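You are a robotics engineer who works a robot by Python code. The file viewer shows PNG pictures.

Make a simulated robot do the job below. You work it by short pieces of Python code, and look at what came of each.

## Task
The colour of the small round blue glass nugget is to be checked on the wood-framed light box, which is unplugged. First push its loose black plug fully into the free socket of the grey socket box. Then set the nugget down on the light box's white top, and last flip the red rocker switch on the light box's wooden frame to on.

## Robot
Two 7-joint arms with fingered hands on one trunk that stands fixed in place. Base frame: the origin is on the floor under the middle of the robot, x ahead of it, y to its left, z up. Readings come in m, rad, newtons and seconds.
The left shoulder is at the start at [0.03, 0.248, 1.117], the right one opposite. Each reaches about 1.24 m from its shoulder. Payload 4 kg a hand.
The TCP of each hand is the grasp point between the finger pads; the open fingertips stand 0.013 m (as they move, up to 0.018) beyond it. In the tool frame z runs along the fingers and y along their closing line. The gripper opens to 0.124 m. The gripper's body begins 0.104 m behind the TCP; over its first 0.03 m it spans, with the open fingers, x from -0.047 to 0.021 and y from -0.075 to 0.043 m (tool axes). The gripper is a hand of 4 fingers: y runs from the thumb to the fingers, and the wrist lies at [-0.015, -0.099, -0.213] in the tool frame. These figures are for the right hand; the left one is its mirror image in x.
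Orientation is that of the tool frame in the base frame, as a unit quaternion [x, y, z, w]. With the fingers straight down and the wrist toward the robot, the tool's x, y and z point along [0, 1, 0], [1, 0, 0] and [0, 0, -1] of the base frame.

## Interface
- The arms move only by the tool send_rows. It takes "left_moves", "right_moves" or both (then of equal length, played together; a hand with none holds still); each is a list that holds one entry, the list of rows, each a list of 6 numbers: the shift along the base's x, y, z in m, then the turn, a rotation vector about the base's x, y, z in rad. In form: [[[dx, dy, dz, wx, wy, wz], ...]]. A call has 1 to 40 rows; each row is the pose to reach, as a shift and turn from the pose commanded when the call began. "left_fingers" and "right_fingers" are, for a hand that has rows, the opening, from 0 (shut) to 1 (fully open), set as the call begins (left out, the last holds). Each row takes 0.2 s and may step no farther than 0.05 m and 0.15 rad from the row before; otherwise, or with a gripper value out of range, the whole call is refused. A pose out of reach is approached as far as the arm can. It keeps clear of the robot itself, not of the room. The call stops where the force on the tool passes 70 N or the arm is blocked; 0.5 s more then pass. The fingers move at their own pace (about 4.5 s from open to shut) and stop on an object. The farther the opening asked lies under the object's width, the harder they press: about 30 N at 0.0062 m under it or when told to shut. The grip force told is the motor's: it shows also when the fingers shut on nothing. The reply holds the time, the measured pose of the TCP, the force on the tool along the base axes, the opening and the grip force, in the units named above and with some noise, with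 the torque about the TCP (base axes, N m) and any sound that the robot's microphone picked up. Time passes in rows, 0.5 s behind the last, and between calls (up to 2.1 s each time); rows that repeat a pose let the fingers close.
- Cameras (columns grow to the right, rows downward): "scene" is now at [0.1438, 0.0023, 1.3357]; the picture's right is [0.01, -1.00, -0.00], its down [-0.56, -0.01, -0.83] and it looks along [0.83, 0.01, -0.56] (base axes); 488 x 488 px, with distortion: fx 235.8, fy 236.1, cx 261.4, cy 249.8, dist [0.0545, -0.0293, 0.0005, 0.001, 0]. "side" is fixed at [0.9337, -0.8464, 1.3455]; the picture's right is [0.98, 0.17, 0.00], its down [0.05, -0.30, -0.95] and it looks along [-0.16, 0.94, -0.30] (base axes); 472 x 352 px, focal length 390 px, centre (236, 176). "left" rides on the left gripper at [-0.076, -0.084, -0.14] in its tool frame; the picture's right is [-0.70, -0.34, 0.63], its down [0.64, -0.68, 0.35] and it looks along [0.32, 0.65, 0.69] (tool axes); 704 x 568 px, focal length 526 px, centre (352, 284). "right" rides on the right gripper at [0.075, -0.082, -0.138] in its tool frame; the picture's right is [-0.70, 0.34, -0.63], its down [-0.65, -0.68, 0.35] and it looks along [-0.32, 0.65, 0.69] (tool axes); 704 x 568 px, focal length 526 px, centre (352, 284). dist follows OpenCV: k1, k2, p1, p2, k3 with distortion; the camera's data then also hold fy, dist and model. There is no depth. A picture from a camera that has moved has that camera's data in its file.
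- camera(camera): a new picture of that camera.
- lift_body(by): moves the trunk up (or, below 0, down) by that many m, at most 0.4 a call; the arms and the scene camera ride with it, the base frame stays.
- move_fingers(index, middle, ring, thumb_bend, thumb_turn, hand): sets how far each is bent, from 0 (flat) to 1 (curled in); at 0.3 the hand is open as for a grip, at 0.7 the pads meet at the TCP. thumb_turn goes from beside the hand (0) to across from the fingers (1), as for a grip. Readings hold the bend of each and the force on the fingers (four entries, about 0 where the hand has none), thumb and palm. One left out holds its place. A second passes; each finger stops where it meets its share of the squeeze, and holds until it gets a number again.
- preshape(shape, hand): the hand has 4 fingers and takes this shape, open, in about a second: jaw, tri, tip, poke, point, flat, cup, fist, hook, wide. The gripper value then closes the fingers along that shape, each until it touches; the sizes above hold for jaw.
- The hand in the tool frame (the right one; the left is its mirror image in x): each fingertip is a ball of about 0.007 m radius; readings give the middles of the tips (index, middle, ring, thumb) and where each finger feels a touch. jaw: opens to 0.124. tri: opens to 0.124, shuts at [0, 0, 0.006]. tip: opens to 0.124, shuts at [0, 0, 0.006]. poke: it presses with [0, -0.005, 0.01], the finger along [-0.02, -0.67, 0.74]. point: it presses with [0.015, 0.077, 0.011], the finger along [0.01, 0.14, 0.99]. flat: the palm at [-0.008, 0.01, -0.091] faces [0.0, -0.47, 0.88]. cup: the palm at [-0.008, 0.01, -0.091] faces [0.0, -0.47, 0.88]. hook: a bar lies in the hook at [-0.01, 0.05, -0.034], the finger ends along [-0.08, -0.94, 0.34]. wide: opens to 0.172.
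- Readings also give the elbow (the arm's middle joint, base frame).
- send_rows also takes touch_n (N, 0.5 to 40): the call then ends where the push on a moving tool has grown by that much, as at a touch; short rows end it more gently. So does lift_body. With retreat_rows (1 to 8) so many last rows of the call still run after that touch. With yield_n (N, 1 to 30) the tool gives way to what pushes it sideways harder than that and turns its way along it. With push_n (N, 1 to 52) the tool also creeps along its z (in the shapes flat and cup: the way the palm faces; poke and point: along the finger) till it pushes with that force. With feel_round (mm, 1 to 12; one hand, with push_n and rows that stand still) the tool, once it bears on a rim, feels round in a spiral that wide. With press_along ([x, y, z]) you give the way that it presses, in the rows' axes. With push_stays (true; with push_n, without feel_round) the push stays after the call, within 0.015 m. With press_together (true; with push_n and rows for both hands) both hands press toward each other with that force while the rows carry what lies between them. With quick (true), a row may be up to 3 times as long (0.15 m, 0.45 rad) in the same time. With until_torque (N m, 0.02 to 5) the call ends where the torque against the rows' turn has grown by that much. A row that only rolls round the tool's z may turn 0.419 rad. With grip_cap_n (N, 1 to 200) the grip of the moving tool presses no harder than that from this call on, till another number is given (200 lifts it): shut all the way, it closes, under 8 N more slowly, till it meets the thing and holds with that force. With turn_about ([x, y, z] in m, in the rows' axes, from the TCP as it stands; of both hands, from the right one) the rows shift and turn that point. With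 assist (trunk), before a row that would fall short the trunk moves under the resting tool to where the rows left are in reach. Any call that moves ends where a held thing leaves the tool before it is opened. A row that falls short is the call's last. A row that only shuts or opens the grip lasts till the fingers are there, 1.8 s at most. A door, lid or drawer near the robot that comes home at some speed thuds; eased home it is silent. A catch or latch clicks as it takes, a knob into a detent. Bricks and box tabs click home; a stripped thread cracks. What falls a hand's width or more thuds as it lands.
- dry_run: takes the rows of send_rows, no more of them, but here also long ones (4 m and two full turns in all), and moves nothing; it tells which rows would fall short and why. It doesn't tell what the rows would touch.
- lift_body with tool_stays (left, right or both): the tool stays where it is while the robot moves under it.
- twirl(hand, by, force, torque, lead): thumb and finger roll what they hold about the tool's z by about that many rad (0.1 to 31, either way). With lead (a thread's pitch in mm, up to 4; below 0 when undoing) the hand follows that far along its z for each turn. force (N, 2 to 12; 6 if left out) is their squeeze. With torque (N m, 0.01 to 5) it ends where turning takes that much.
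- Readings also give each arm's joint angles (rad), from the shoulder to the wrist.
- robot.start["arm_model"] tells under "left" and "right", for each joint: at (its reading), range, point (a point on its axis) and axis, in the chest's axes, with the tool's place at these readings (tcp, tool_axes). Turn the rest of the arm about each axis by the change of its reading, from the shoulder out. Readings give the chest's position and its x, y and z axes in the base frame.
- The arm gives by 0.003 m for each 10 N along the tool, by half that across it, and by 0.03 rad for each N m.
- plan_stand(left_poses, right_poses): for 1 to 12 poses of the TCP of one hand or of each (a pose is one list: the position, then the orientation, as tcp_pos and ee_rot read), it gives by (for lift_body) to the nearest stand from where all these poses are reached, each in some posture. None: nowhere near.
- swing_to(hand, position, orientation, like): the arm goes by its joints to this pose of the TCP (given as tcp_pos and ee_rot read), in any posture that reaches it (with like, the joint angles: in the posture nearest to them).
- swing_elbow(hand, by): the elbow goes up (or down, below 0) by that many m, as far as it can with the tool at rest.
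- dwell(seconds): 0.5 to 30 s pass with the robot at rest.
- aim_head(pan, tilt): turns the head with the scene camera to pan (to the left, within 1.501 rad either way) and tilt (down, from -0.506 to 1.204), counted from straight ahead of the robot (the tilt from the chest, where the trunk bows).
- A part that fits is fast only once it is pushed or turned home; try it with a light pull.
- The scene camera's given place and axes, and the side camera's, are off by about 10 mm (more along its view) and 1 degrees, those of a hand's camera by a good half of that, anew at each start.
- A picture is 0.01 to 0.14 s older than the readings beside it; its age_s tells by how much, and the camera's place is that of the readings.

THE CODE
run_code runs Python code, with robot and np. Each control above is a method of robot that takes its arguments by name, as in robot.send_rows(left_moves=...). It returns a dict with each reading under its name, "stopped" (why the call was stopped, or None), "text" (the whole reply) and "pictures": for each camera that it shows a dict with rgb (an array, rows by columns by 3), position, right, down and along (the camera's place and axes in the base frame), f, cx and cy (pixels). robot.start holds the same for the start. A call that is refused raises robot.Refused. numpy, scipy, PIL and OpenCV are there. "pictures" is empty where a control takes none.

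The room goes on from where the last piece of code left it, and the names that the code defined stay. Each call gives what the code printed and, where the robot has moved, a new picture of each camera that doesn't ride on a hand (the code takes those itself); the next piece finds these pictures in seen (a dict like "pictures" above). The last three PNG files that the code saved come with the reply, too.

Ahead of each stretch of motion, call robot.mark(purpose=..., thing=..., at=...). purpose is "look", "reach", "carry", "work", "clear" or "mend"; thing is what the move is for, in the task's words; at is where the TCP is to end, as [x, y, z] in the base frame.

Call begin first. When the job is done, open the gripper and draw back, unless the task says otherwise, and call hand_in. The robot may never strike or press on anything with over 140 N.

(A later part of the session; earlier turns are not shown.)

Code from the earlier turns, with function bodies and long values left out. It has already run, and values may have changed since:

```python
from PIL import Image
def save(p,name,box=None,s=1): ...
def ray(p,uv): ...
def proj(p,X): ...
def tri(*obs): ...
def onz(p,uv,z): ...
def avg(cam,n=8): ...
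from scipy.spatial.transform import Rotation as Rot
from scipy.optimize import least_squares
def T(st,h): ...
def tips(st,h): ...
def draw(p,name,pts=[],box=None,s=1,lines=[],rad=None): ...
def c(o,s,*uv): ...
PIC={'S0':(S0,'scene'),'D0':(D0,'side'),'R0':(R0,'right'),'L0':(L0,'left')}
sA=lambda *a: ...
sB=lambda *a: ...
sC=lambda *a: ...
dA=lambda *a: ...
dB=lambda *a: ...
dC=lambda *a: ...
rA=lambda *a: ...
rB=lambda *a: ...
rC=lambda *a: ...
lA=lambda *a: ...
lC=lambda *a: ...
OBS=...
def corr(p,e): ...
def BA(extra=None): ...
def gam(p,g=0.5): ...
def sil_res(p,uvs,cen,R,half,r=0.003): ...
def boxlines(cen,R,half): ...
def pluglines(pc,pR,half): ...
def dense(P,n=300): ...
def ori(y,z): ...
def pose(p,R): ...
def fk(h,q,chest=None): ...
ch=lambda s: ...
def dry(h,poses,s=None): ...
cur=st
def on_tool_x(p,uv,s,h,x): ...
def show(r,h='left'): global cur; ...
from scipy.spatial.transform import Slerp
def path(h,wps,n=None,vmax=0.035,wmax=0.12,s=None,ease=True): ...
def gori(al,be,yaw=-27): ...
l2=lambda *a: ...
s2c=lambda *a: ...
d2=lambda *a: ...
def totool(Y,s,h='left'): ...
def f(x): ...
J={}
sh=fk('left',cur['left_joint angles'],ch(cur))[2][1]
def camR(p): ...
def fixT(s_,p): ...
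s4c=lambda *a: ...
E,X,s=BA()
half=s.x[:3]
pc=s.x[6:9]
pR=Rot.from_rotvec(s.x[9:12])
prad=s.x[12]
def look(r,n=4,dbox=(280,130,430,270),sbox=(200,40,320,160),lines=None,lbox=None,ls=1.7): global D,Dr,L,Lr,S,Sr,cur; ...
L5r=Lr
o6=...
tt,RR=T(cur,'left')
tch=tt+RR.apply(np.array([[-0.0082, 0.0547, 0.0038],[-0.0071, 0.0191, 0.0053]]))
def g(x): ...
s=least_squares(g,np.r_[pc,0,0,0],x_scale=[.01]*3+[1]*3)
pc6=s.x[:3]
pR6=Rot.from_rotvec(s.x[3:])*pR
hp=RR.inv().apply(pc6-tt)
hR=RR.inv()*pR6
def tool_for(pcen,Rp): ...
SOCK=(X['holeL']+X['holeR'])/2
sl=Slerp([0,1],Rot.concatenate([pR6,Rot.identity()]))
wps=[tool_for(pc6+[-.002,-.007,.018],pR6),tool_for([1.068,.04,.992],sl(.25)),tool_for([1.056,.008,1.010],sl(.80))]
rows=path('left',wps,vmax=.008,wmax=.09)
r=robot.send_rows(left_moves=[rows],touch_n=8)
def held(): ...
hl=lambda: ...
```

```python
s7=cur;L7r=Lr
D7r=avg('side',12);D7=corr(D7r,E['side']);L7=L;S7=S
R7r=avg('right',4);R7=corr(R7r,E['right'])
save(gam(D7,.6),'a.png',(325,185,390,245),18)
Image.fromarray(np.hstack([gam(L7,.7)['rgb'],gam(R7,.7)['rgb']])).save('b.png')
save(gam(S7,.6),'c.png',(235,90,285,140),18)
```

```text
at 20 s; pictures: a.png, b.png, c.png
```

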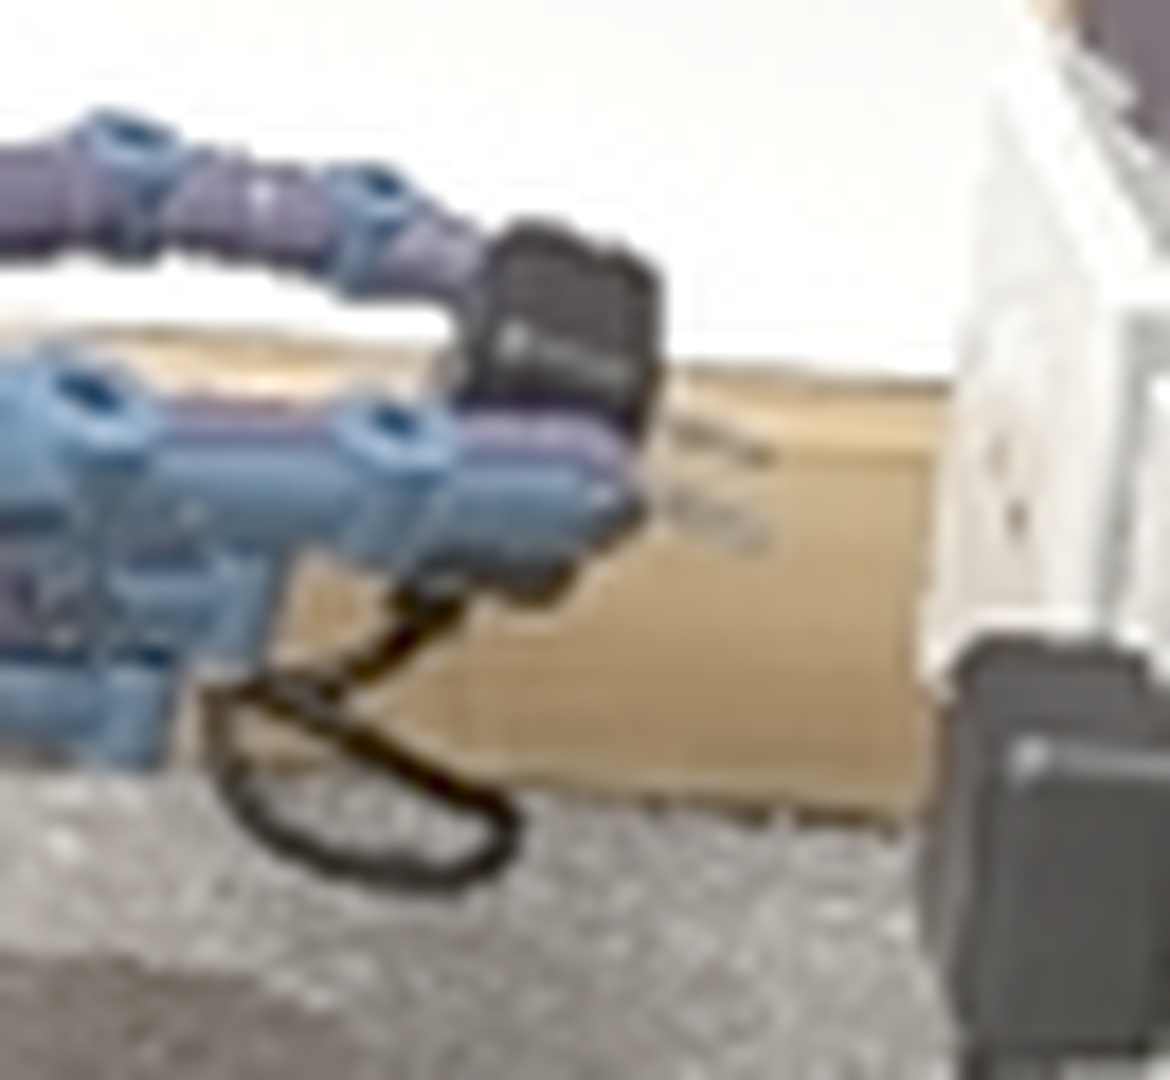

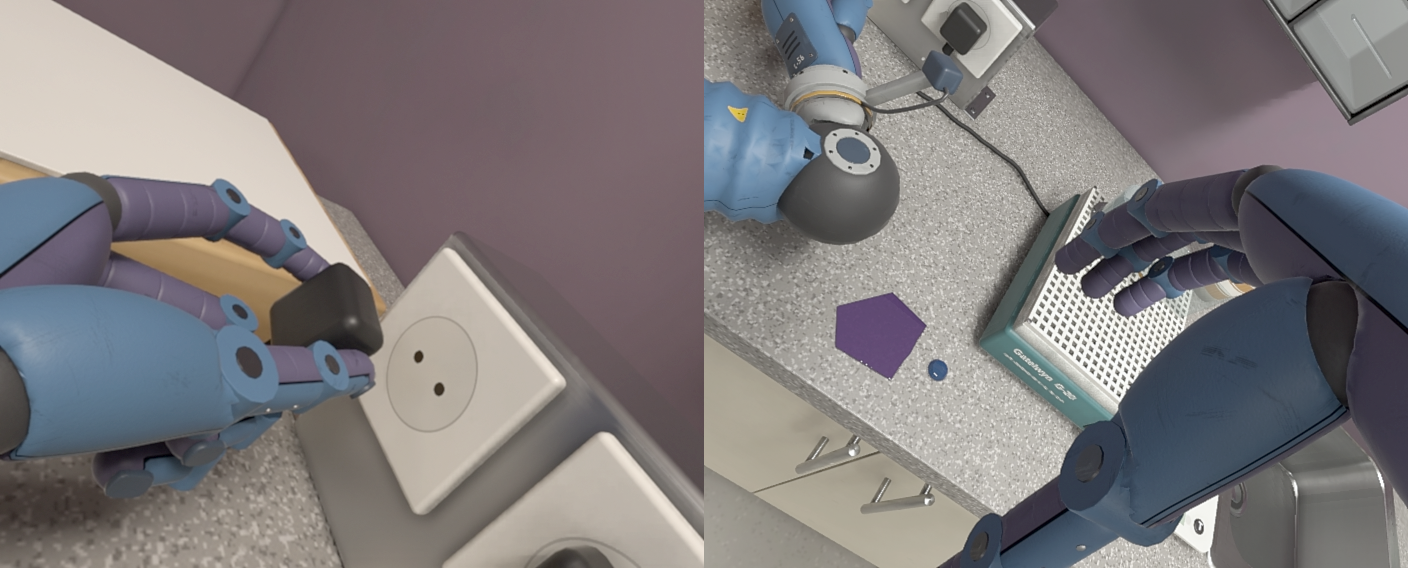

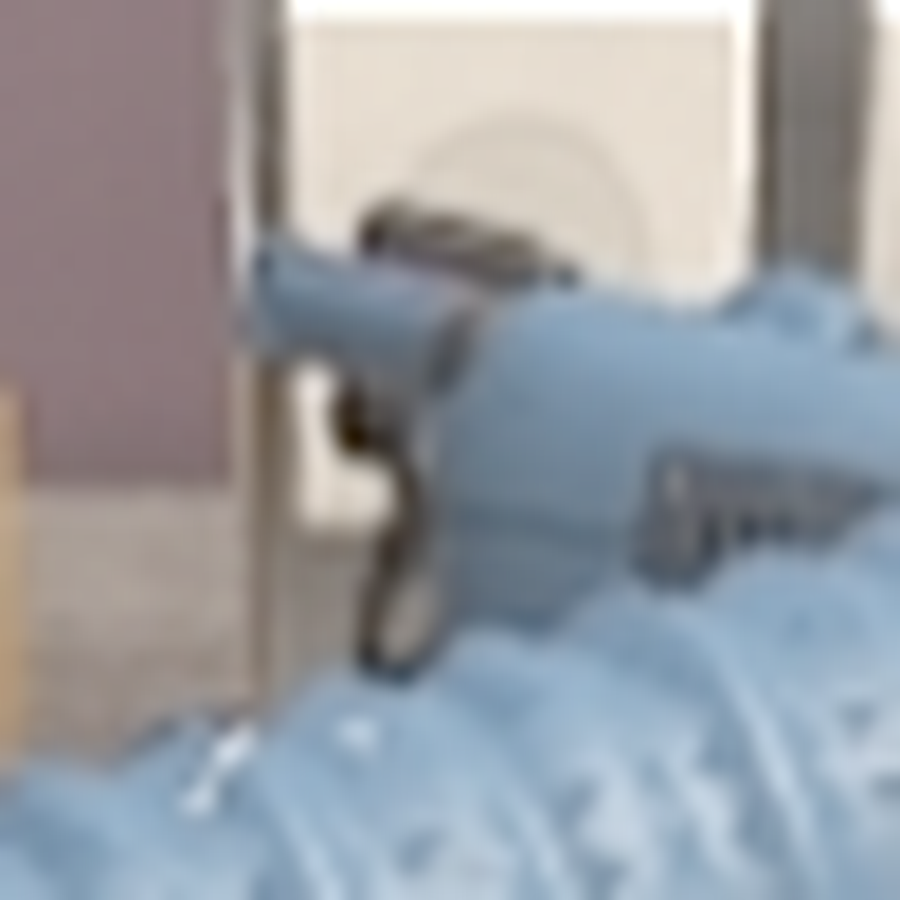

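```python
lz=lambda *a:c((180,180),3.5,*a)
PIC.update({'L7':(L7r,'left'),'L5':(L5r,'left'),'R7':(R7r,'right'),'D7':(D7r,'side')})
OBS['holeL']['L7']=lz(835,618);OBS['holeR']['L7']=lz(907,732);OBS['wBL']['L7']=(269.5,120)
OBS['nug']['R7']=(938-704,370)
E,X,s=BA();print(np.sqrt(np.mean(s.fun**2)),np.abs(s.fun).max())
for k in E: print(k,E[k])
for k in ('holeL','holeR','nug','cFL','sbBL'): print(k,X[k])
L7=corr(L7r,E['left']);D7=corr(D7r,E['side']);S7=corr(Sr,E['scene'])
dz=lambda *a:c((325,185),18,*a)
def fitplug(s_,Lp,ol,Dp=None,od=[],pins=[],Sp=None,os_=[],x0=None):
    tt,RR=T(s_,'left');p0,Q0=(tt+RR.apply(hp),RR*hR) if x0 is None else x0
    tp=tips(s_,'left')[[0,3]]
    def g(x):
        R2=Rot.from_rotvec(x[3:])*Q0;q=R2.inv().apply(tp-x[:3])
        r=list(np.array(sil_res(Lp,ol,x[:3],R2,half,prad))/.5)+[(q[0,1]+q[1,1]+.0005)/.001]
        if od: r+=list(np.array(sil_res(Dp,od,x[:3],R2,half,prad))/.4)
        for y,uv in zip((.0095,-.0095),pins): r+=list((proj(Dp,x[:3]+R2.apply([half[0]+.019,y,0]))-uv)/.4)
        if os_: r+=list(np.array(sil_res(Sp,os_,x[:3],R2,half,prad))/.4)
        return r
    s=least_squares(g,np.r_[p0,0,0,0],x_scale=[.01]*3+[1]*3)
    sd=np.sqrt(np.diag(np.linalg.inv(s.jac.T@s.jac)))
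    P_,R_=s.x[:3],Rot.from_rotvec(s.x[3:])*Q0
    print('rms',np.sqrt(np.mean(s.fun**2)),'sd',sd);print('plug',P_,'rot deg',np.degrees(R_.as_rotvec()))
    print('tips in plug',R_.inv().apply(tp-P_));print('pin tips',[P_+R_.apply([half[0]+.019,y,0]) for y in(.0095,-.0095)])
    return P_,R_,RR.inv().apply(P_-tt),RR.inv()*R_
ol=[lz(*x) for x in [(560,290),(520,303),(470,333),(420,365),(370,396),(330,425),(315,460),(320,520),(324,565),(590,303),(625,333),(660,368),(680,420),(695,480),(710,550),(705,583),(675,607)]]
od=[dz(*x) for x in [(530,220),(600,240),(655,275),(660,350),(530,603),(455,345),(485,260)]]
os_=[c((235,90),18,*x) for x in [(395,205),(470,220),(540,245),(360,240),(335,415)]]
P7,Q7,hp,hR=fitplug(s7,L7,ol,D7,od,[dz(778,460),dz(772,540)],S7,os_)
print(hp,hR.as_matrix())
draw(gam(L7,.5),'a.png',[X['holeL'],X['holeR']],(180,180,480,480),3.5,pluglines(P7,Q7,half))
draw(gam(D7,.6),'b.png',[X['holeL'],X['holeR']],(325,185,390,245),15,pluglines(P7,Q7,half))
p,R=tool_for([1.08,.002,1.009],Rot.identity());print(p,'wrist',p+R.apply(J['wrist']))
```

```text
0.6220832313402198 2.140998140538528
scene [ 0.0064 -0.0084 -0.0121 -0.0005  0.0032 -0.0129]
side [-0.0006 -0.0037  0.0047 -0.0026 -0.0012 -0.0055]
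right [-0.0023  0.0018 -0.014   0.0013  0.0135  0.002 ]
left [ 0.0075 -0.0034  0.0004  0.0064  0.0058 -0.0046]
holeL [1.1095 0.0107 1.0103]
holeR [ 1.1095 -0.0084  1.0103]
nug [ 0.8263 -0.298   0.912 ]
cFL [0.7477 0.4476 0.9107]
sbBL [1.121  0.0513 0.9125]
rms 1.0667254327854756 sd [0.0003 0.0003 0.0002 0.0105 0.0116 0.0121]
plug [1.0545 0.0133 1.0112] rot deg [10.0216 15.5095 -7.0148]
tips in plug [[-0.002   0.0219  0.0042]
 [ 0.0045 -0.023   0.0062]]
pin tips [array([1.0848, 0.0196, 1.0043]), array([1.0821, 0.0011, 1.0014])]
[-0.0033  0.0405  0.0029] [[ 0.1297 -0.1105 -0.9854]
 [-0.1285  0.9835 -0.1272]
 [ 0.9832  0.1431  0.1134]]
[ 1.0828 -0.0386  1.0106] wrist [ 0.8881 -0.1682  0.9842]
at 20 s; pictures: a.png, b.png
```

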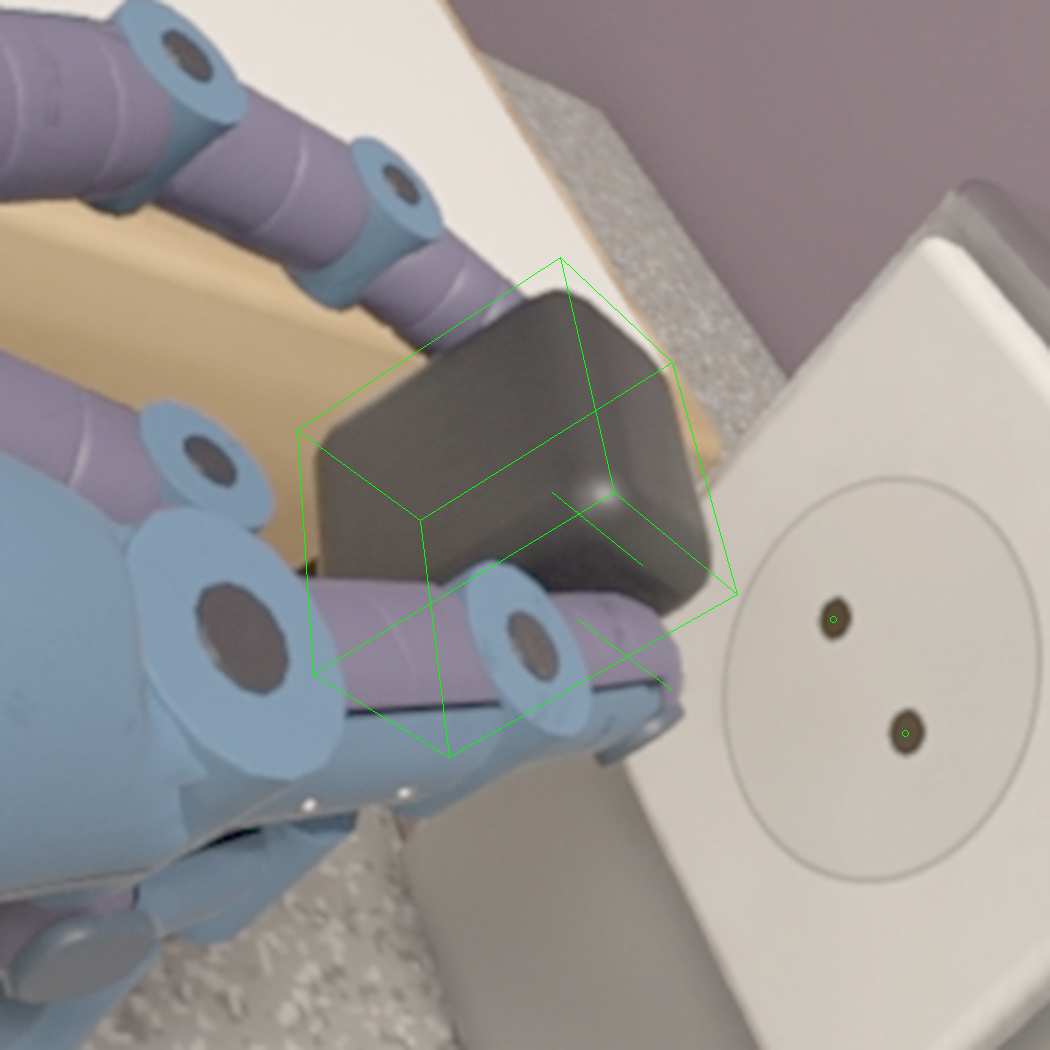

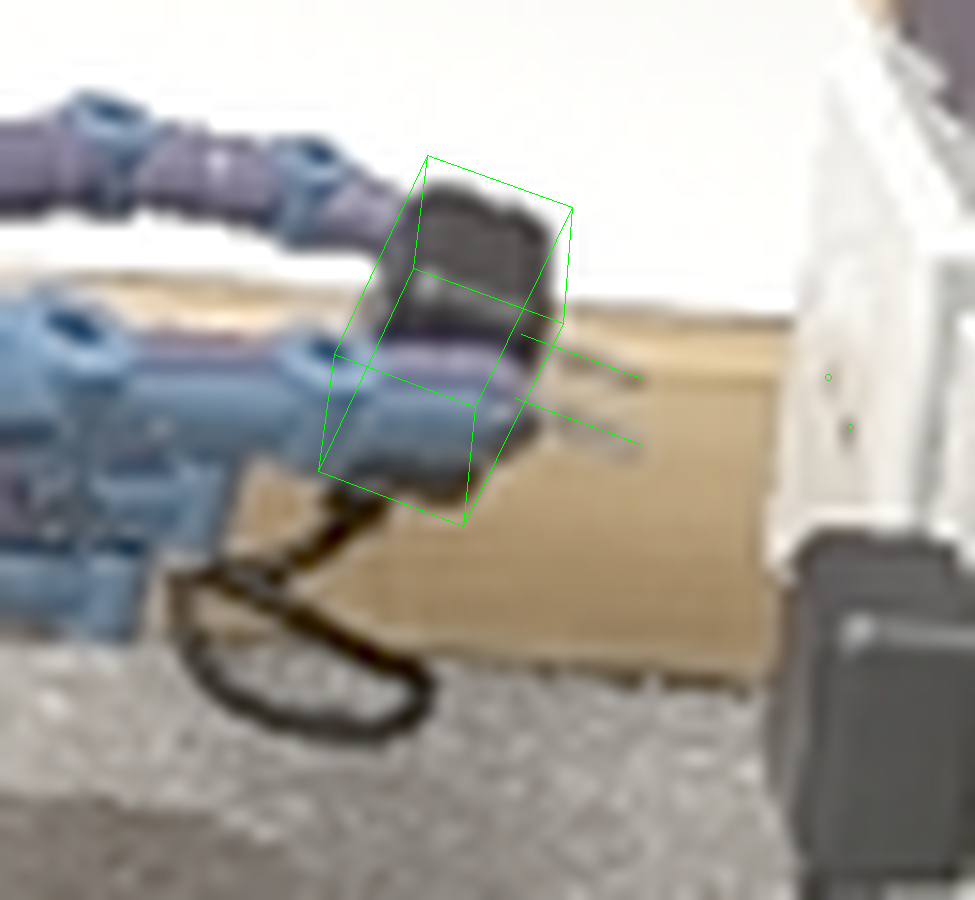

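```python
SOCK=(X['holeL']+X['holeR'])/2
I3=Rot.identity()
pre=tool_for(SOCK+[-.0355,0,0],I3);fin=tool_for(SOCK+[-.0112,0,0],I3)
rows=path('left',[pre],vmax=.005,wmax=.05);print(len(rows))
print(robot.dry_run(left_moves=[rows])['text'])
print(dry('left',[pre,fin])['text'])
def ik(h,p,R,q0,chest,ez=None):
    off=np.array(cur[h+'_tcp_pos'])-fk(h,cur[h+'_joint angles'],chest)[0]
    def g(q):
        a,M,pts=fk(h,q,chest)
        r=list((a+off-p)*100)+list((Rot.from_matrix(M)*R.inv()).as_rotvec()*30)+list((q-q0)*.01)
        if ez is not None: r.append((pts[3][2]-ez)*50)
        return r
    s=least_squares(g,q0);return s.x,fk(h,s.x,chest)[2][3],s.cost
for ez in(None,.93,.97,1.0,1.05,1.1):
    print(ez,ik('left',*pre,np.array(cur['left_joint angles']),ch(cur),ez),ik('left',*fin,np.array(cur['left_joint angles']),ch(cur),ez)[0][5:])
```

```text
10
every row is in reach
left fingertips at the last pose, as now bent (base frame): [[1.071, 0.023, 1.015], [1.023, -0.057, 0.998], [1.015, -0.061, 0.982], [1.078, -0.021, 1.017]]
every row is in reach
left fingertips at the last pose, as now bent (base frame): [[1.095, 0.023, 1.015], [1.047, -0.057, 0.998], [1.039, -0.061, 0.982], [1.102, -0.021, 1.017]]
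None (array([ 1.7501,  0.0025, -1.4192,  1.0025, -0.1701, -1.7708,  3.2202]), array([0.5806, 0.2091, 0.9568]), np.float64(9.517518636938772e-06)) [-1.702  3.233]
0.93 (array([ 1.6903, -0.0102, -1.3019,  1.0025, -0.2975, -1.7555,  3.1546]), array([0.5779, 0.2035, 0.93  ]), np.float64(1.1499210930071376e-05)) [-1.6821  3.1539]
0.97 (array([ 1.7795,  0.0062, -1.4762,  1.0025, -0.1081, -1.7752,  3.2525]), array([0.5813, 0.2107, 0.97  ]), np.float64(9.983227871155214e-06)) [-1.7048  3.253 ]
1.0 (array([ 1.8462,  0.0082, -1.6049,  1.0025,  0.0323, -1.7779,  3.326 ]), array([0.5815, 0.2115, 1.    ]), np.float64(1.4456477131889544e-05)) [-1.7078  3.3274]
1.05 (array([ 1.9578, -0.0078, -1.8222,  1.0025,  0.2688, -1.7596,  3.4489]), array([0.5773, 0.2042, 1.05  ]), np.float64(3.2624341352100555e-05)) [-1.6864  3.4518]
1.1 (array([ 2.0717, -0.0517, -2.0537,  1.0025,  0.5185, -1.709 ,  3.5722]), array([0.5667, 0.1843, 1.1   ]), np.float64(6.624106457709433e-05)) [-1.6257  3.5776]
at 20 s; pictures: scene, side
```

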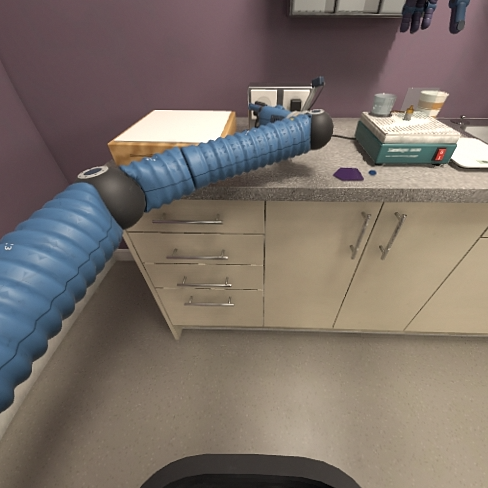

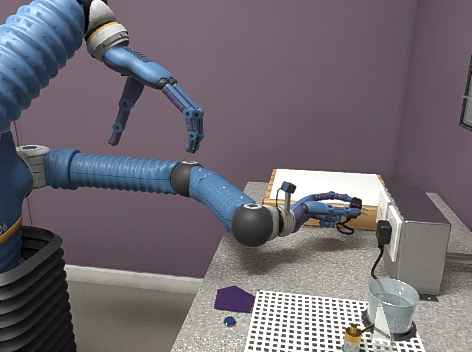

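```python
def ik7(p,R,q7,chest=None,h='left'):
    chest=chest or ch(cur);q0=np.array(cur[h+'_joint angles'])
    Wt=p+R.apply(J['wrist'])+(fk(h,q0,ch(cur))[2][5]-(T(cur,h)[0]+T(cur,h)[1].apply(J['wrist'])))
    dR=Rot.from_matrix(fk(h,q0,ch(cur))[1]).inv()*T(cur,h)[1]
    def g(q):
        a,M,pts=fk(h,np.r_[q,q7],chest)
        return list((pts[5]-Wt)*100)+list((Rot.from_matrix(M)*dR*R.inv()).as_rotvec()*30)
    s=least_squares(g,q0[:6]);q=np.r_[s.x,q7];return q,fk(h,q,chest)[2],s.cost
def clear(el,wr):
    Ps=el+np.linspace(0,1,101)[:,None]*(wr-el)
    d=np.hypot(np.maximum(.747-Ps[:,0],0),np.maximum(Ps[:,2]-.911,0));return d.min()-.044
pts=fk('left',cur['left_joint angles'],ch(cur))[2];print(pts[3],pts[5],T(cur,'left')[0]+T(cur,'left')[1].apply(J['wrist']),clear(pts[3],pts[5]))
for q7 in(2.9,2.98):
  for pit in(4,6,8,10,12,15):
    o=[]
    for dx in(-.031,-.0112):
        q,pts,co=ik7(*tool_for(SOCK+[dx,0,0],Rot.from_rotvec([0,np.radians(pit),0])),q7);o+=[pts[3][2],pts[5][2],clear(pts[3],pts[5])]
    print(q7,pit,np.round(o,3))
```

```text
[0.5814 0.276  0.9706] [ 0.8322 -0.1317  1.0219] [ 0.8403 -0.1299  1.0143] 0.047567163606401855
2.9 4 [ 0.856  1.007 -0.013  0.86   1.007 -0.015]
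2.9 6 [ 0.871  1.013 -0.004  0.874  1.013 -0.007]
2.9 8 [0.886 1.02  0.004 0.889 1.02  0.002]
2.9 10 [0.9   1.027 0.013 0.904 1.027 0.012]
2.9 12 [0.914 1.034 0.022 0.918 1.034 0.021]
2.9 15 [0.935 1.044 0.036 0.939 1.044 0.036]
2.98 4 [ 0.888  1.007 -0.002  0.89   1.007 -0.004]
2.98 6 [0.902 1.013 0.008 0.905 1.013 0.006]
2.98 8 [0.916 1.02  0.017 0.919 1.02  0.016]
2.98 10 [0.931 1.027 0.027 0.934 1.027 0.026]
2.98 12 [0.945 1.034 0.036 0.948 1.034 0.036]
2.98 15 [0.965 1.044 0.051 0.97  1.044 0.051]
at 20 s; pictures: none, as the robot has not moved
```

```python
print(tri((D7,(252.3,226)),(corr(R7r,E['right']),(135.5,183))))
tt,RR=T(cur,'left');W=tt+RR.apply(J['wrist']);el=np.array(cur['left_elbow'])
draw(D7,'a.png',[W,el,(W+el)/2,.75*W+.25*el],(150,140,310,270),7,rad=.042)
def chest_at(up):
    a=up/.12;cp=np.array(cur['chest position'])+a*np.array([-.0296,0,.1251])
    A=np.array(cur['chest axes']).T;A=Rot.from_rotvec([0,-a*.1474,0]).as_matrix()@A
    return cp,A.T
for up in(0,.04,.06,.08,.1,.12):
  for pit in(0,3,6,9):
    o=[]
    for dx in(-.031,-.0112):
        q,pts,co=ik7(*tool_for(SOCK+[dx,0,0],Rot.from_rotvec([0,np.radians(pit),0])),2.9,chest_at(up));o+=[pts[3][2],q[1],q[5],clear(pts[3],pts[5]),co]
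    print(up,pit,np.round(o,3))
```

```text
(array([ 0.8406, -0.1309,  1.0134]), [0.0002, 0.0002])
0 0 [ 0.826 -0.169 -1.568 -0.029  0.     0.829 -0.236 -1.476 -0.032  0.   ]
0 3 [ 0.849 -0.125 -1.636 -0.017  0.     0.852 -0.177 -1.56  -0.02   0.   ]
0 6 [ 0.871 -0.094 -1.687 -0.004  0.     0.874 -0.138 -1.619 -0.007  0.   ]
0 9 [ 0.893 -0.072 -1.726  0.009  0.     0.896 -0.111 -1.663  0.007  0.   ]
0.04 0 [ 0.831 -0.261 -1.441 -0.021  0.     0.842 -0.428 -1.242 -0.019  0.   ]
0.04 3 [ 0.854 -0.186 -1.544 -0.01   0.     0.86  -0.26  -1.447 -0.011  0.   ]
0.04 6 [ 0.877 -0.14  -1.613  0.002  0.     0.882 -0.196 -1.534  0.001  0.   ]
0.04 9 [ 0.899 -0.109 -1.665  0.015  0.     0.904 -0.156 -1.594  0.014  0.   ]
0.06 0 [ 0.837 -0.354 -1.325 -0.016  0.     0.855 -0.455 -1.201 -0.01   0.326]
0.06 3 [ 0.858 -0.231 -1.482 -0.006  0.     0.866 -0.333 -1.354 -0.006  0.   ]
0.06 6 [ 0.88  -0.172 -1.567  0.006  0.     0.887 -0.238 -1.478  0.005  0.   ]
0.06 9 [ 0.902 -0.133 -1.627  0.018  0.     0.908 -0.186 -1.551  0.018  0.   ]
0.08 0 [ 0.852 -0.452 -1.206 -0.006  0.17   0.867 -0.449 -1.195 -0.003  1.394]
0.08 3 [ 0.864 -0.297 -1.396 -0.001  0.     0.88  -0.461 -1.203  0.004  0.059]
0.08 6 [ 0.885 -0.212 -1.511  0.01   0.     0.893 -0.296 -1.401  0.01   0.   ]
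0.08 9 [ 0.907 -0.162 -1.583  0.022  0.     0.914 -0.224 -1.498  0.022  0.   ]
0.1 0 [ 0.865 -0.446 -1.2    0.002  1.093  0.88  -0.444 -1.19   0.005  3.274]
0.1 3 [ 0.877 -0.459 -1.207  0.008  0.005  0.893 -0.455 -1.197  0.012  0.744]
0.1 6 [ 0.891 -0.266 -1.438  0.014  0.     0.905 -0.425 -1.249  0.018  0.   ]
0.1 9 [ 0.912 -0.199 -1.531  0.026  0.     0.921 -0.275 -1.43   0.027  0.   ]
0.12 0 [ 0.879 -0.44  -1.194  0.01   2.878  0.893 -0.438 -1.184  0.013  6.037]
0.12 3 [ 0.89  -0.453 -1.2    0.016  0.511  0.906 -0.45  -1.191  0.02   2.254]
0.12 6 [ 0.9   -0.359 -1.323  0.02   0.     0.92  -0.46  -1.199  0.027  0.355]
0.12 9 [ 0.918 -0.247 -1.465  0.03   0.     0.931 -0.361 -1.325  0.034  0.   ]
at 20 s; pictures: a.png
```

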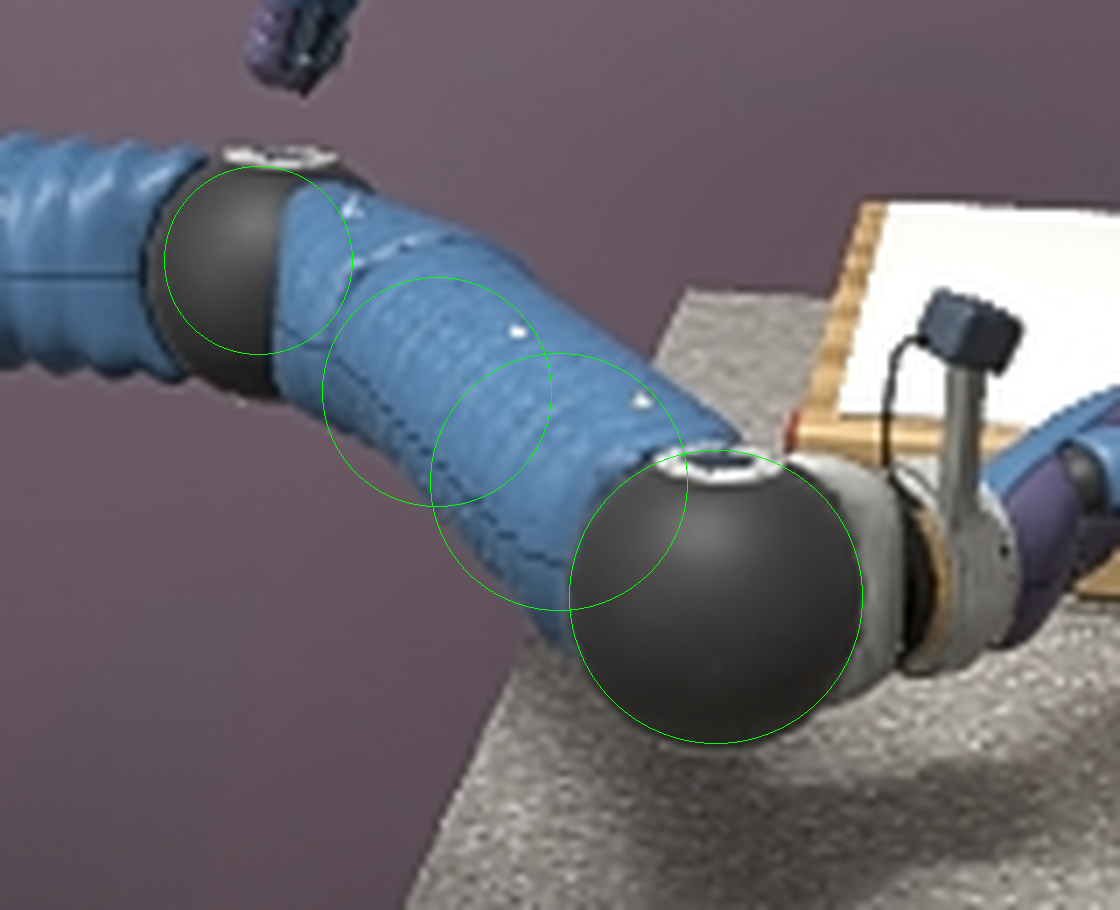

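```python
def at_hole(pit,depth):
    Rp=Rot.from_rotvec([0,np.radians(pit),0])
    return SOCK+[depth-.002,0,0]-Rp.apply([half[0]+.017,0,0]),Rp
pre=tool_for(*at_hole(13,-.004));print(pre[0],T(cur,'left')[0])
rows=path('left',[pre],vmax=.004,wmax=.035);print(len(rows))
robot.mark(purpose='carry',thing='loose black plug',at=pre[0].tolist())
r=robot.send_rows(left_moves=[rows],touch_n=8);show(r)
look(r,n=8,lbox=(180,180,480,480),ls=3.5,lines=hl)
draw(gam(D,.6),'a.png',[X['holeL'],X['holeR']],(335,185,400,245),15,hl())
save(gam(S,.6),'c.png',(235,90,285,140),18)
```

```text
[ 1.079  -0.0395  1.0176] [ 1.0518 -0.027   1.0056]
11
t 22.3 stopped None
  left_tcp_pos: [1.0765, -0.0374, 1.0177]
  left_ee_rot: [-0.091, 0.74, 0.017, 0.666]
  left_wrist_force: [-0.9, 3.0, -2.9]
  left_moment: [0.05, 0.03, -0.01]
  left_grip_width: 0.0304
  left_gripper_force: 15.2
  left_shape: fingers
  left_bend: [0.34, 0.93, 0.95, 0.88, 1.0]
  left_finger forces: [16.6, 0.1, 0.0, 0.0, 14.2, 0.0]
  left_fingertips: [[-0.0102, 0.0622, 0.0042], [0.0094, -0.0092, -0.0562], [0.0236, -0.0104, -0.0672], [-0.0052, 0.0183, 0.0048]]
  left_touch: [[-0.01, 0.0583, 0.0029], -, -, [-0.0065, 0.0236, 0.005]]
  left_joint angles: [1.726, -0.021, -1.258, 0.988, -0.148, -1.789, 2.972]
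  left_elbow: [0.576, 0.1994, 0.9518]
  left joints allow a turn about the tool's z of: [3.491, -0.524]
  trunk travel left (down, up): [-0.158, 0.32]
  chest position: [0.0272, -0.0016, 0.9956]
  chest axes: [[0.9688, 0.0007, -0.248], [0.0, 1.0, 0.0027], [0.248, -0.0026, 0.9688]]
tcp by camera [ 1.079  -0.0373  1.0174] [-0.0894  0.7395  0.0175  0.667 ]
at 22 s; pictures: scene, side, b.png, a.png, c.png
```

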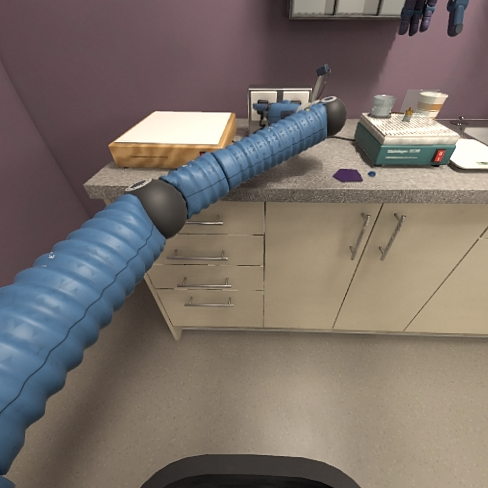

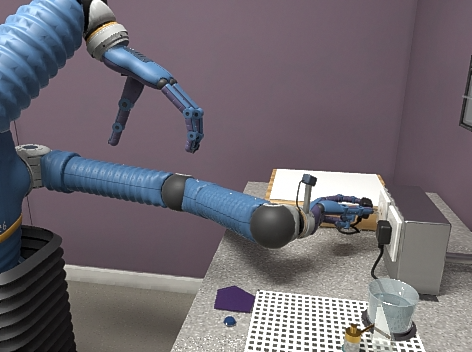

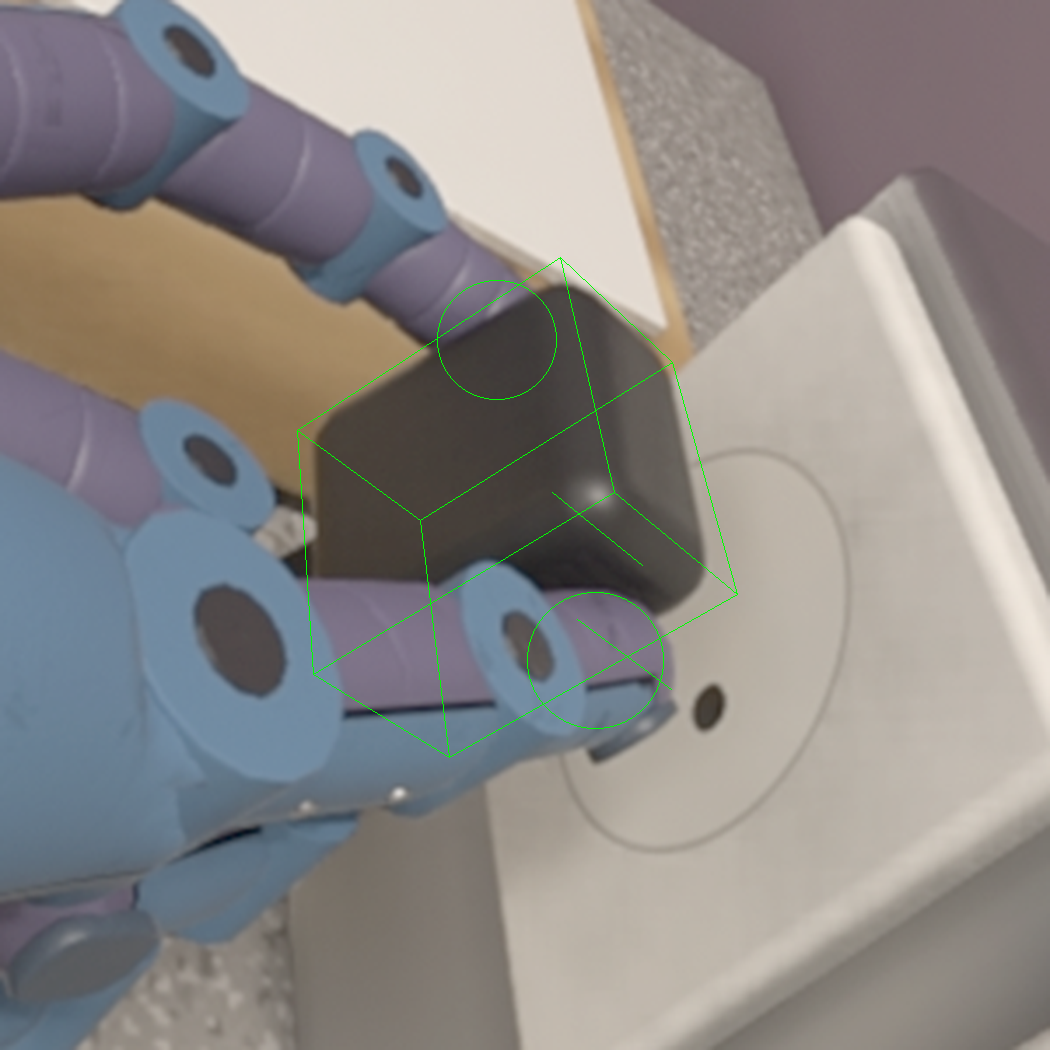

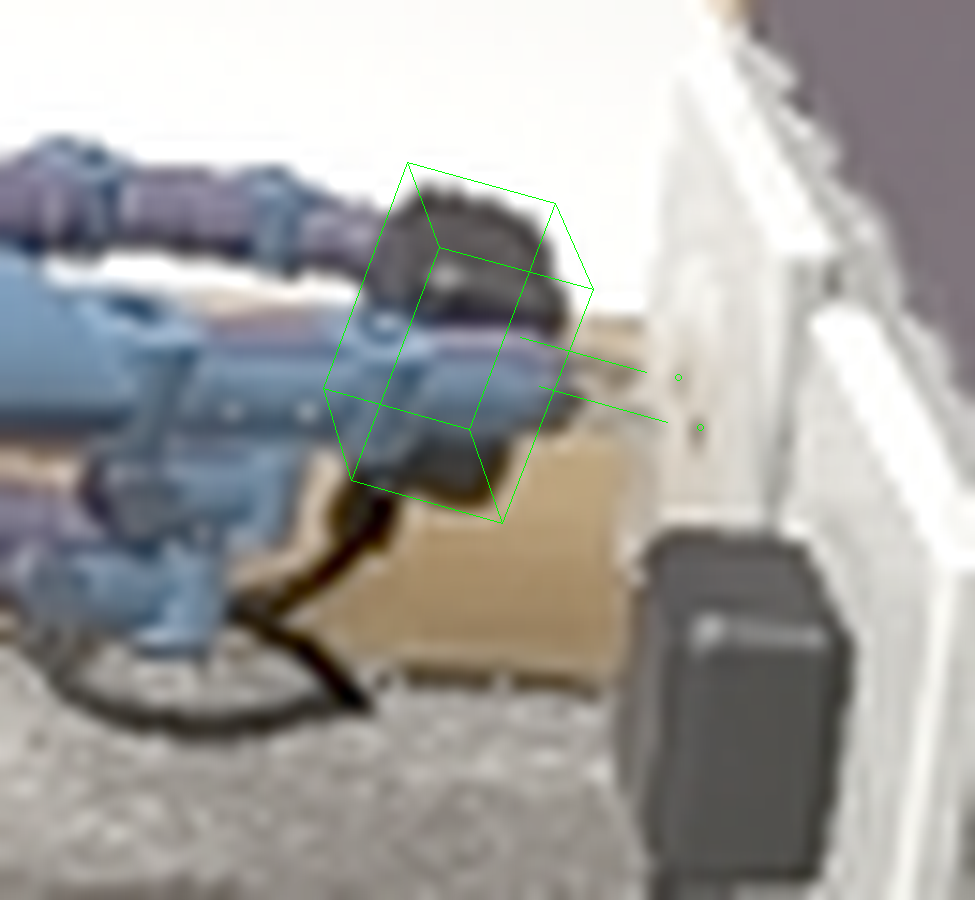

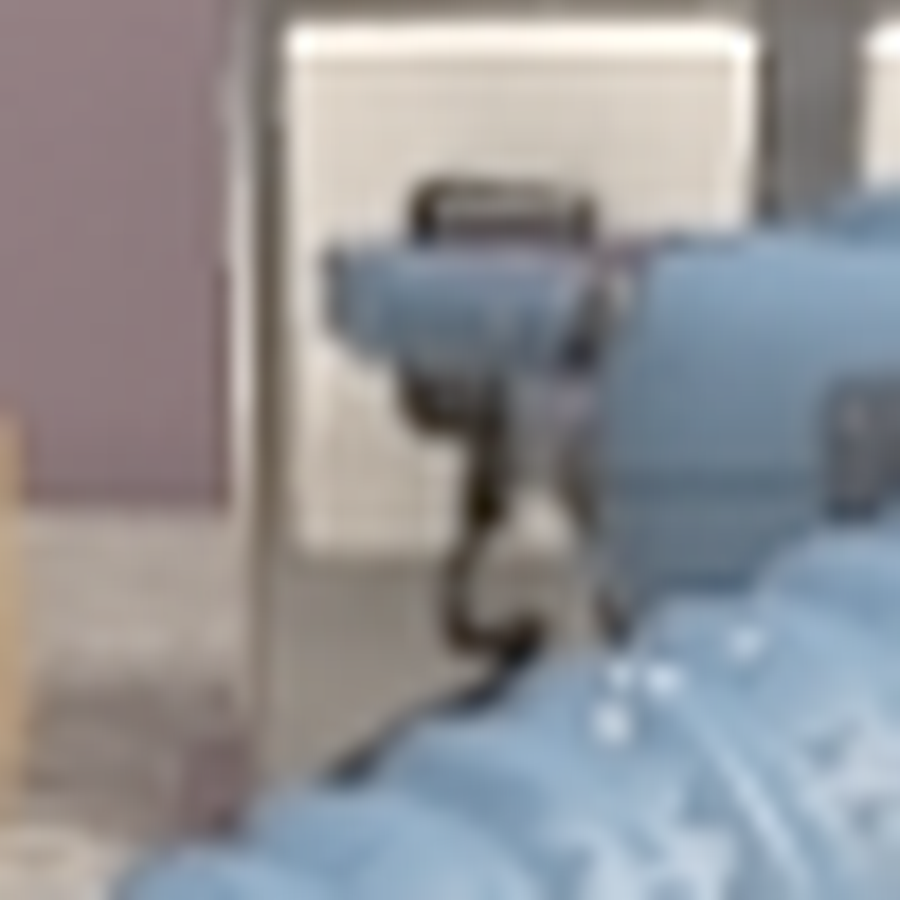

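```python
from scipy.ndimage import map_coordinates,gaussian_filter
s8=cur;L8r=Lr;D8r=Dr
def onx(p,uv,x):
    o,d=ray(p,uv);return o+d*(x-o[0])/d[0]
def edge(p,uv,cen,rng=4):
    g=gaussian_filter(np.asarray(p['rgb'],float).mean(2),.6)
    gy,gx=np.gradient(gaussian_filter(g,1.5))
    uv=np.array(uv,float);n=uv-cen;n/=np.linalg.norm(n)
    for it in range(2):
        t=np.linspace(-rng,rng,81);P_=uv+t[:,None]*n
        v=map_coordinates(g,[P_[:,1]-.5,P_[:,0]-.5],order=3);dv=np.gradient(v)
        i=np.argmax(dv);uv=P_[i]
        m=np.array([map_coordinates(a,[[uv[1]-.5],[uv[0]-.5]],order=1)[0] for a in(gx,gy)]);n=m/np.linalg.norm(m);rng=2
    return tuple(uv)
def blob(p,uv,r=9):
    g=np.asarray(p['rgb'],float).mean(2);u0,v0=int(uv[0]),int(uv[1]);W=g[v0-r:v0+r+1,u0-r:u0+r+1]
    wt=np.clip((np.median(W[[0,-1]])*.85-W),0,None);wt=np.minimum(wt,wt.max()*.7);yy,xx=np.mgrid[-r:r+1,-r:r+1]
    return (u0+.5+(wt*xx).sum()/wt.sum(),v0+.5+(wt*yy).sum()/wt.sum())
hr=blob(L,lz(709,707),8);print(hr,proj(L,X['holeR']),onx(L,hr,1.1095))
print('L7 holes',onx(L7,blob(L7,lz(835,618)),1.1095),onx(L7,blob(L7,lz(907,732)),1.1095))
def circ(p,uvs):
    Q=np.array([onx(p,uv,1.1095)[1:] for uv in uvs]);s=least_squares(lambda x:np.linalg.norm(Q-x[:2],axis=1)-x[2],[0,1.01,.024]);return s.x,np.abs(s.fun).max()
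print(circ(L7,[lz(*x) for x in [(897,477),(1000,530),(1040,650),(1005,790),(868,882),(765,830),(723,700),(770,550)]]))
print(circ(L,[lz(*x) for x in [(700,461),(747,450),(820,490),(849,590),(825,705),(760,800),(660,851),(595,822),(566,765)]]))
cen=np.array(lz(520,470))
ol=[edge(L,lz(*x),cen) for x in [(563,283),(520,298),(470,326),(415,358),(370,385),(330,412),(315,445),(314,480),(314,530),(590,293),(625,323),(660,360),(677,410),(690,480),(703,550),(698,583),(675,605)]]
dz8=lambda *a:c((335,185),15,*a)
od=[dz8(*x) for x in [(435,185),(490,200),(540,230),(568,320),(485,503),(430,495),(385,225)]]
os_=[c((235,90),18,*x) for x in [(445,178),(560,188),(412,215),(594,220),(398,385),(440,435)]]
P8,Q8,hp,hR=fitplug(s8,L,ol,D,od,[],S,os_)
P8b,Q8b,_,_=fitplug(s8,L,ol)
print(hp,hR.as_matrix())
draw(gam(L,.5),'a.png',[X['holeL'],X['holeR']],(240,230,440,430),5.5,pluglines(P8,Q8,half))
tt,RR=T(cur,'left');print(clear(np.array(cur['left_elbow']),tt+RR.apply(J['wrist'])))
```

```text
(np.float64(382.5814866772874), np.float64(382.26780729465264)) [381.0441 384.0156] [ 1.1095 -0.0081  1.0112]
L7 holes [1.1095 0.0106 1.0105] [ 1.1095 -0.0085  1.0106]
(array([0.0012, 1.0105, 0.0251]), np.float64(7.730929460476876e-05))
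(array([0.0015, 1.0113, 0.0248]), np.float64(0.00026563987248076626))
rms 0.8895556500570649 sd [0.0002 0.0003 0.0002 0.0113 0.0116 0.0136]
plug [1.0752 0.0036 1.017 ] rot deg [ 2.4324 13.3186 -0.3122]
tips in plug [[-0.0017  0.0222  0.003 ]
 [ 0.0053 -0.0214  0.0056]]
pin tips [array([1.1047, 0.0131, 1.0104]), array([ 1.1045, -0.0059,  1.0097])]
rms 0.7166729136393065 sd [0.0003 0.0004 0.0003 0.0122 0.0127 0.0148]
plug [1.0752 0.0036 1.017 ] rot deg [ 2.3238 13.615  -0.7144]
tips in plug [[-0.0019  0.0221  0.003 ]
 [ 0.0054 -0.0214  0.0056]]
pin tips [array([1.1047, 0.0129, 1.0103]), array([ 1.1044, -0.0061,  1.0095])]
[-0.0037  0.0408  0.0022] [[ 0.1363 -0.1507 -0.9791]
 [-0.1304  0.977  -0.1685]
 [ 0.982   0.1506  0.1136]]
0.040141679181305734
at 22 s; pictures: a.png
```

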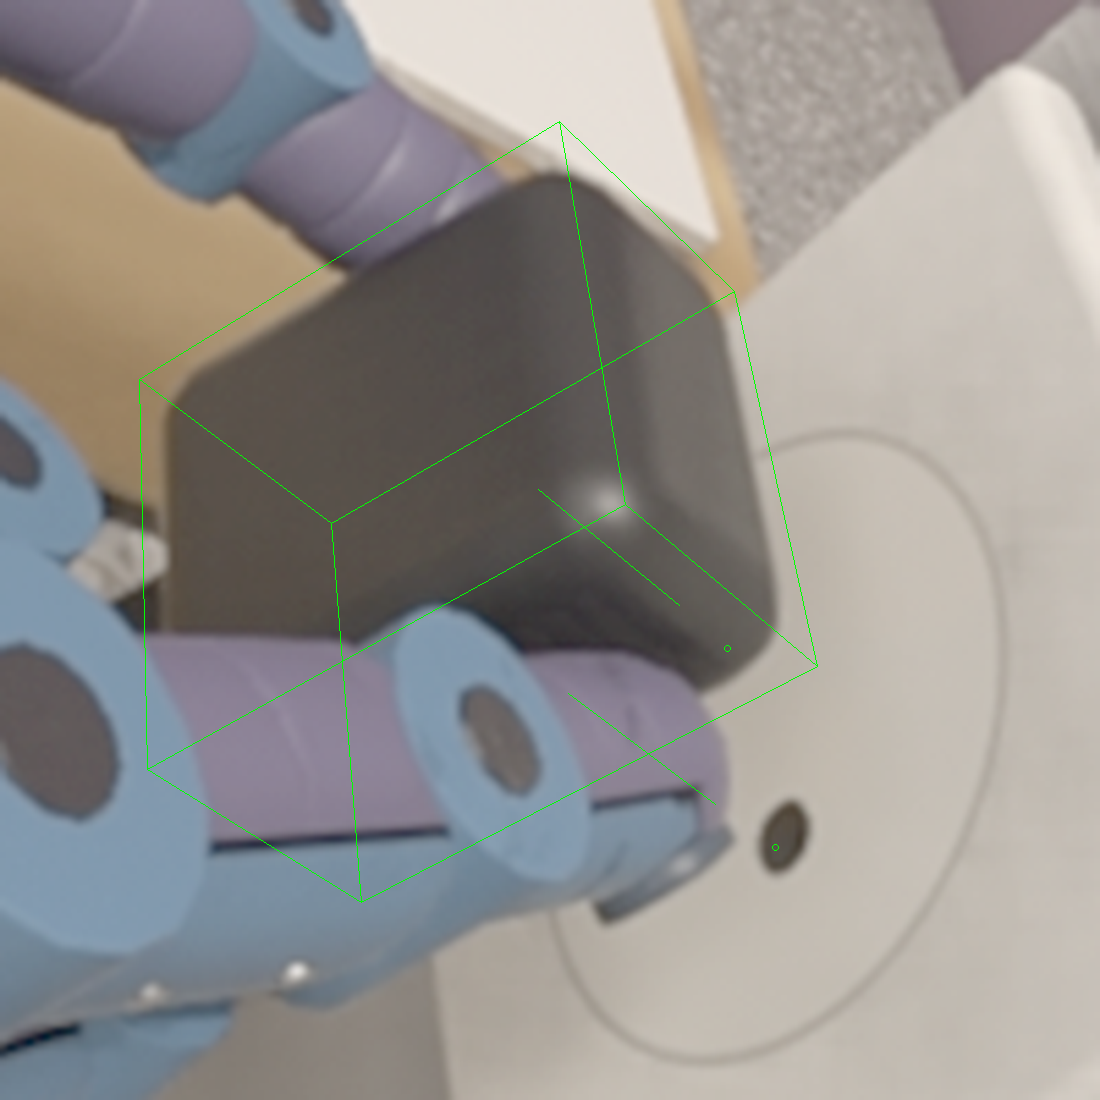

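```python
SOCK=np.array([1.110,.0018,1.011])
pre=tool_for(*at_hole(7.5,-.0015));print(pre[0],T(cur,'left')[0])
q,pts,co=ik7(*pre,2.972);print(pts[3],clear(pts[3],pre[0]+pre[1].apply(J['wrist'])))
rows=path('left',[pre],vmax=.003,wmax=.025);print(len(rows))
r=robot.send_rows(left_moves=[rows],touch_n=5);show(r)
look(r,n=8,lbox=(180,180,480,480),ls=3.5,lines=hl)
def refit():
    global ol,hp,hR,P_,Q_
    ol=[edge(L,x,cen,5) for x in ol]
    P_,Q_,hp,hR=fitplug(cur,L,ol)
    draw(gam(L,.5),'b.png',[X['holeL'],X['holeR']],(240,230,440,430),5.5,pluglines(P_,Q_,half))
    draw(gam(D,.6),'a.png',[X['holeL'],X['holeR']],(335,185,400,245),15,hl()[:12])
    save(gam(S,.6),'c.png',(235,90,285,140),14)
    tt,RR=T(cur,'left');print('forearm clear',clear(np.array(cur['left_elbow']),tt+RR.apply(J['wrist'])))
refit()
```

```text
[ 1.0825 -0.039   1.0172] [ 1.079  -0.0373  1.0174]
[0.5702 0.1772 0.905 ] 0.010955568975410106
6
t 24.0 stopped None
  left_tcp_pos: [1.0814, -0.0405, 1.0184]
  left_ee_rot: [-0.105, 0.706, 0.0, 0.7]
  left_wrist_force: [-0.4, 2.3, -2.4]
  left_moment: [0.06, 0.01, -0.02]
  left_grip_width: 0.0304
  left_gripper_force: 15.5
  left_shape: fingers
  left_bend: [0.34, 0.93, 0.95, 0.88, 1.0]
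  left_finger forces: [16.7, 0.0, 0.0, 0.1, 14.2, 0.1]
  left_fingertips: [[-0.0102, 0.0622, 0.0042], [0.0094, -0.0092, -0.0562], [0.0236, -0.0104, -0.0672], [-0.0052, 0.0183, 0.0048]]
  left_touch: [[-0.0114, 0.0596, 0.0035], -, -, [-0.0057, 0.0221, 0.0054]]
  left_joint angles: [1.646, -0.058, -1.114, 0.969, -0.36, -1.738, 2.995]
  left_elbow: [0.5707, 0.1825, 0.9166]
  left joints allow a turn about the tool's z of: [3.665, -0.349]
  trunk travel left (down, up): [-0.158, 0.32]
  chest position: [0.0279, -0.002, 0.9944]
  chest axes: [[0.9685, 0.0008, -0.2489], [-0.0001, 1.0, 0.0028], [0.2489, -0.0027, 0.9685]]
tcp by camera [ 1.0823 -0.0405  1.0178] [-0.1051  0.7053  0.0003  0.7011]
rms 0.8673268647636933 sd [0.0003 0.0004 0.0002 0.0116 0.0127 0.0159]
plug [1.0779 0.0003 1.0156] rot deg [ 0.4184  9.7059 -1.2268]
tips in plug [[-0.0017  0.0222  0.0027]
 [ 0.006  -0.0213  0.0057]]
pin tips [array([1.108 , 0.0091, 1.0105]), array([ 1.1075, -0.0098,  1.0104])]
forearm clear 0.01669380666578684
at 24 s; pictures: scene, side, b.png, a.png, c.png
```

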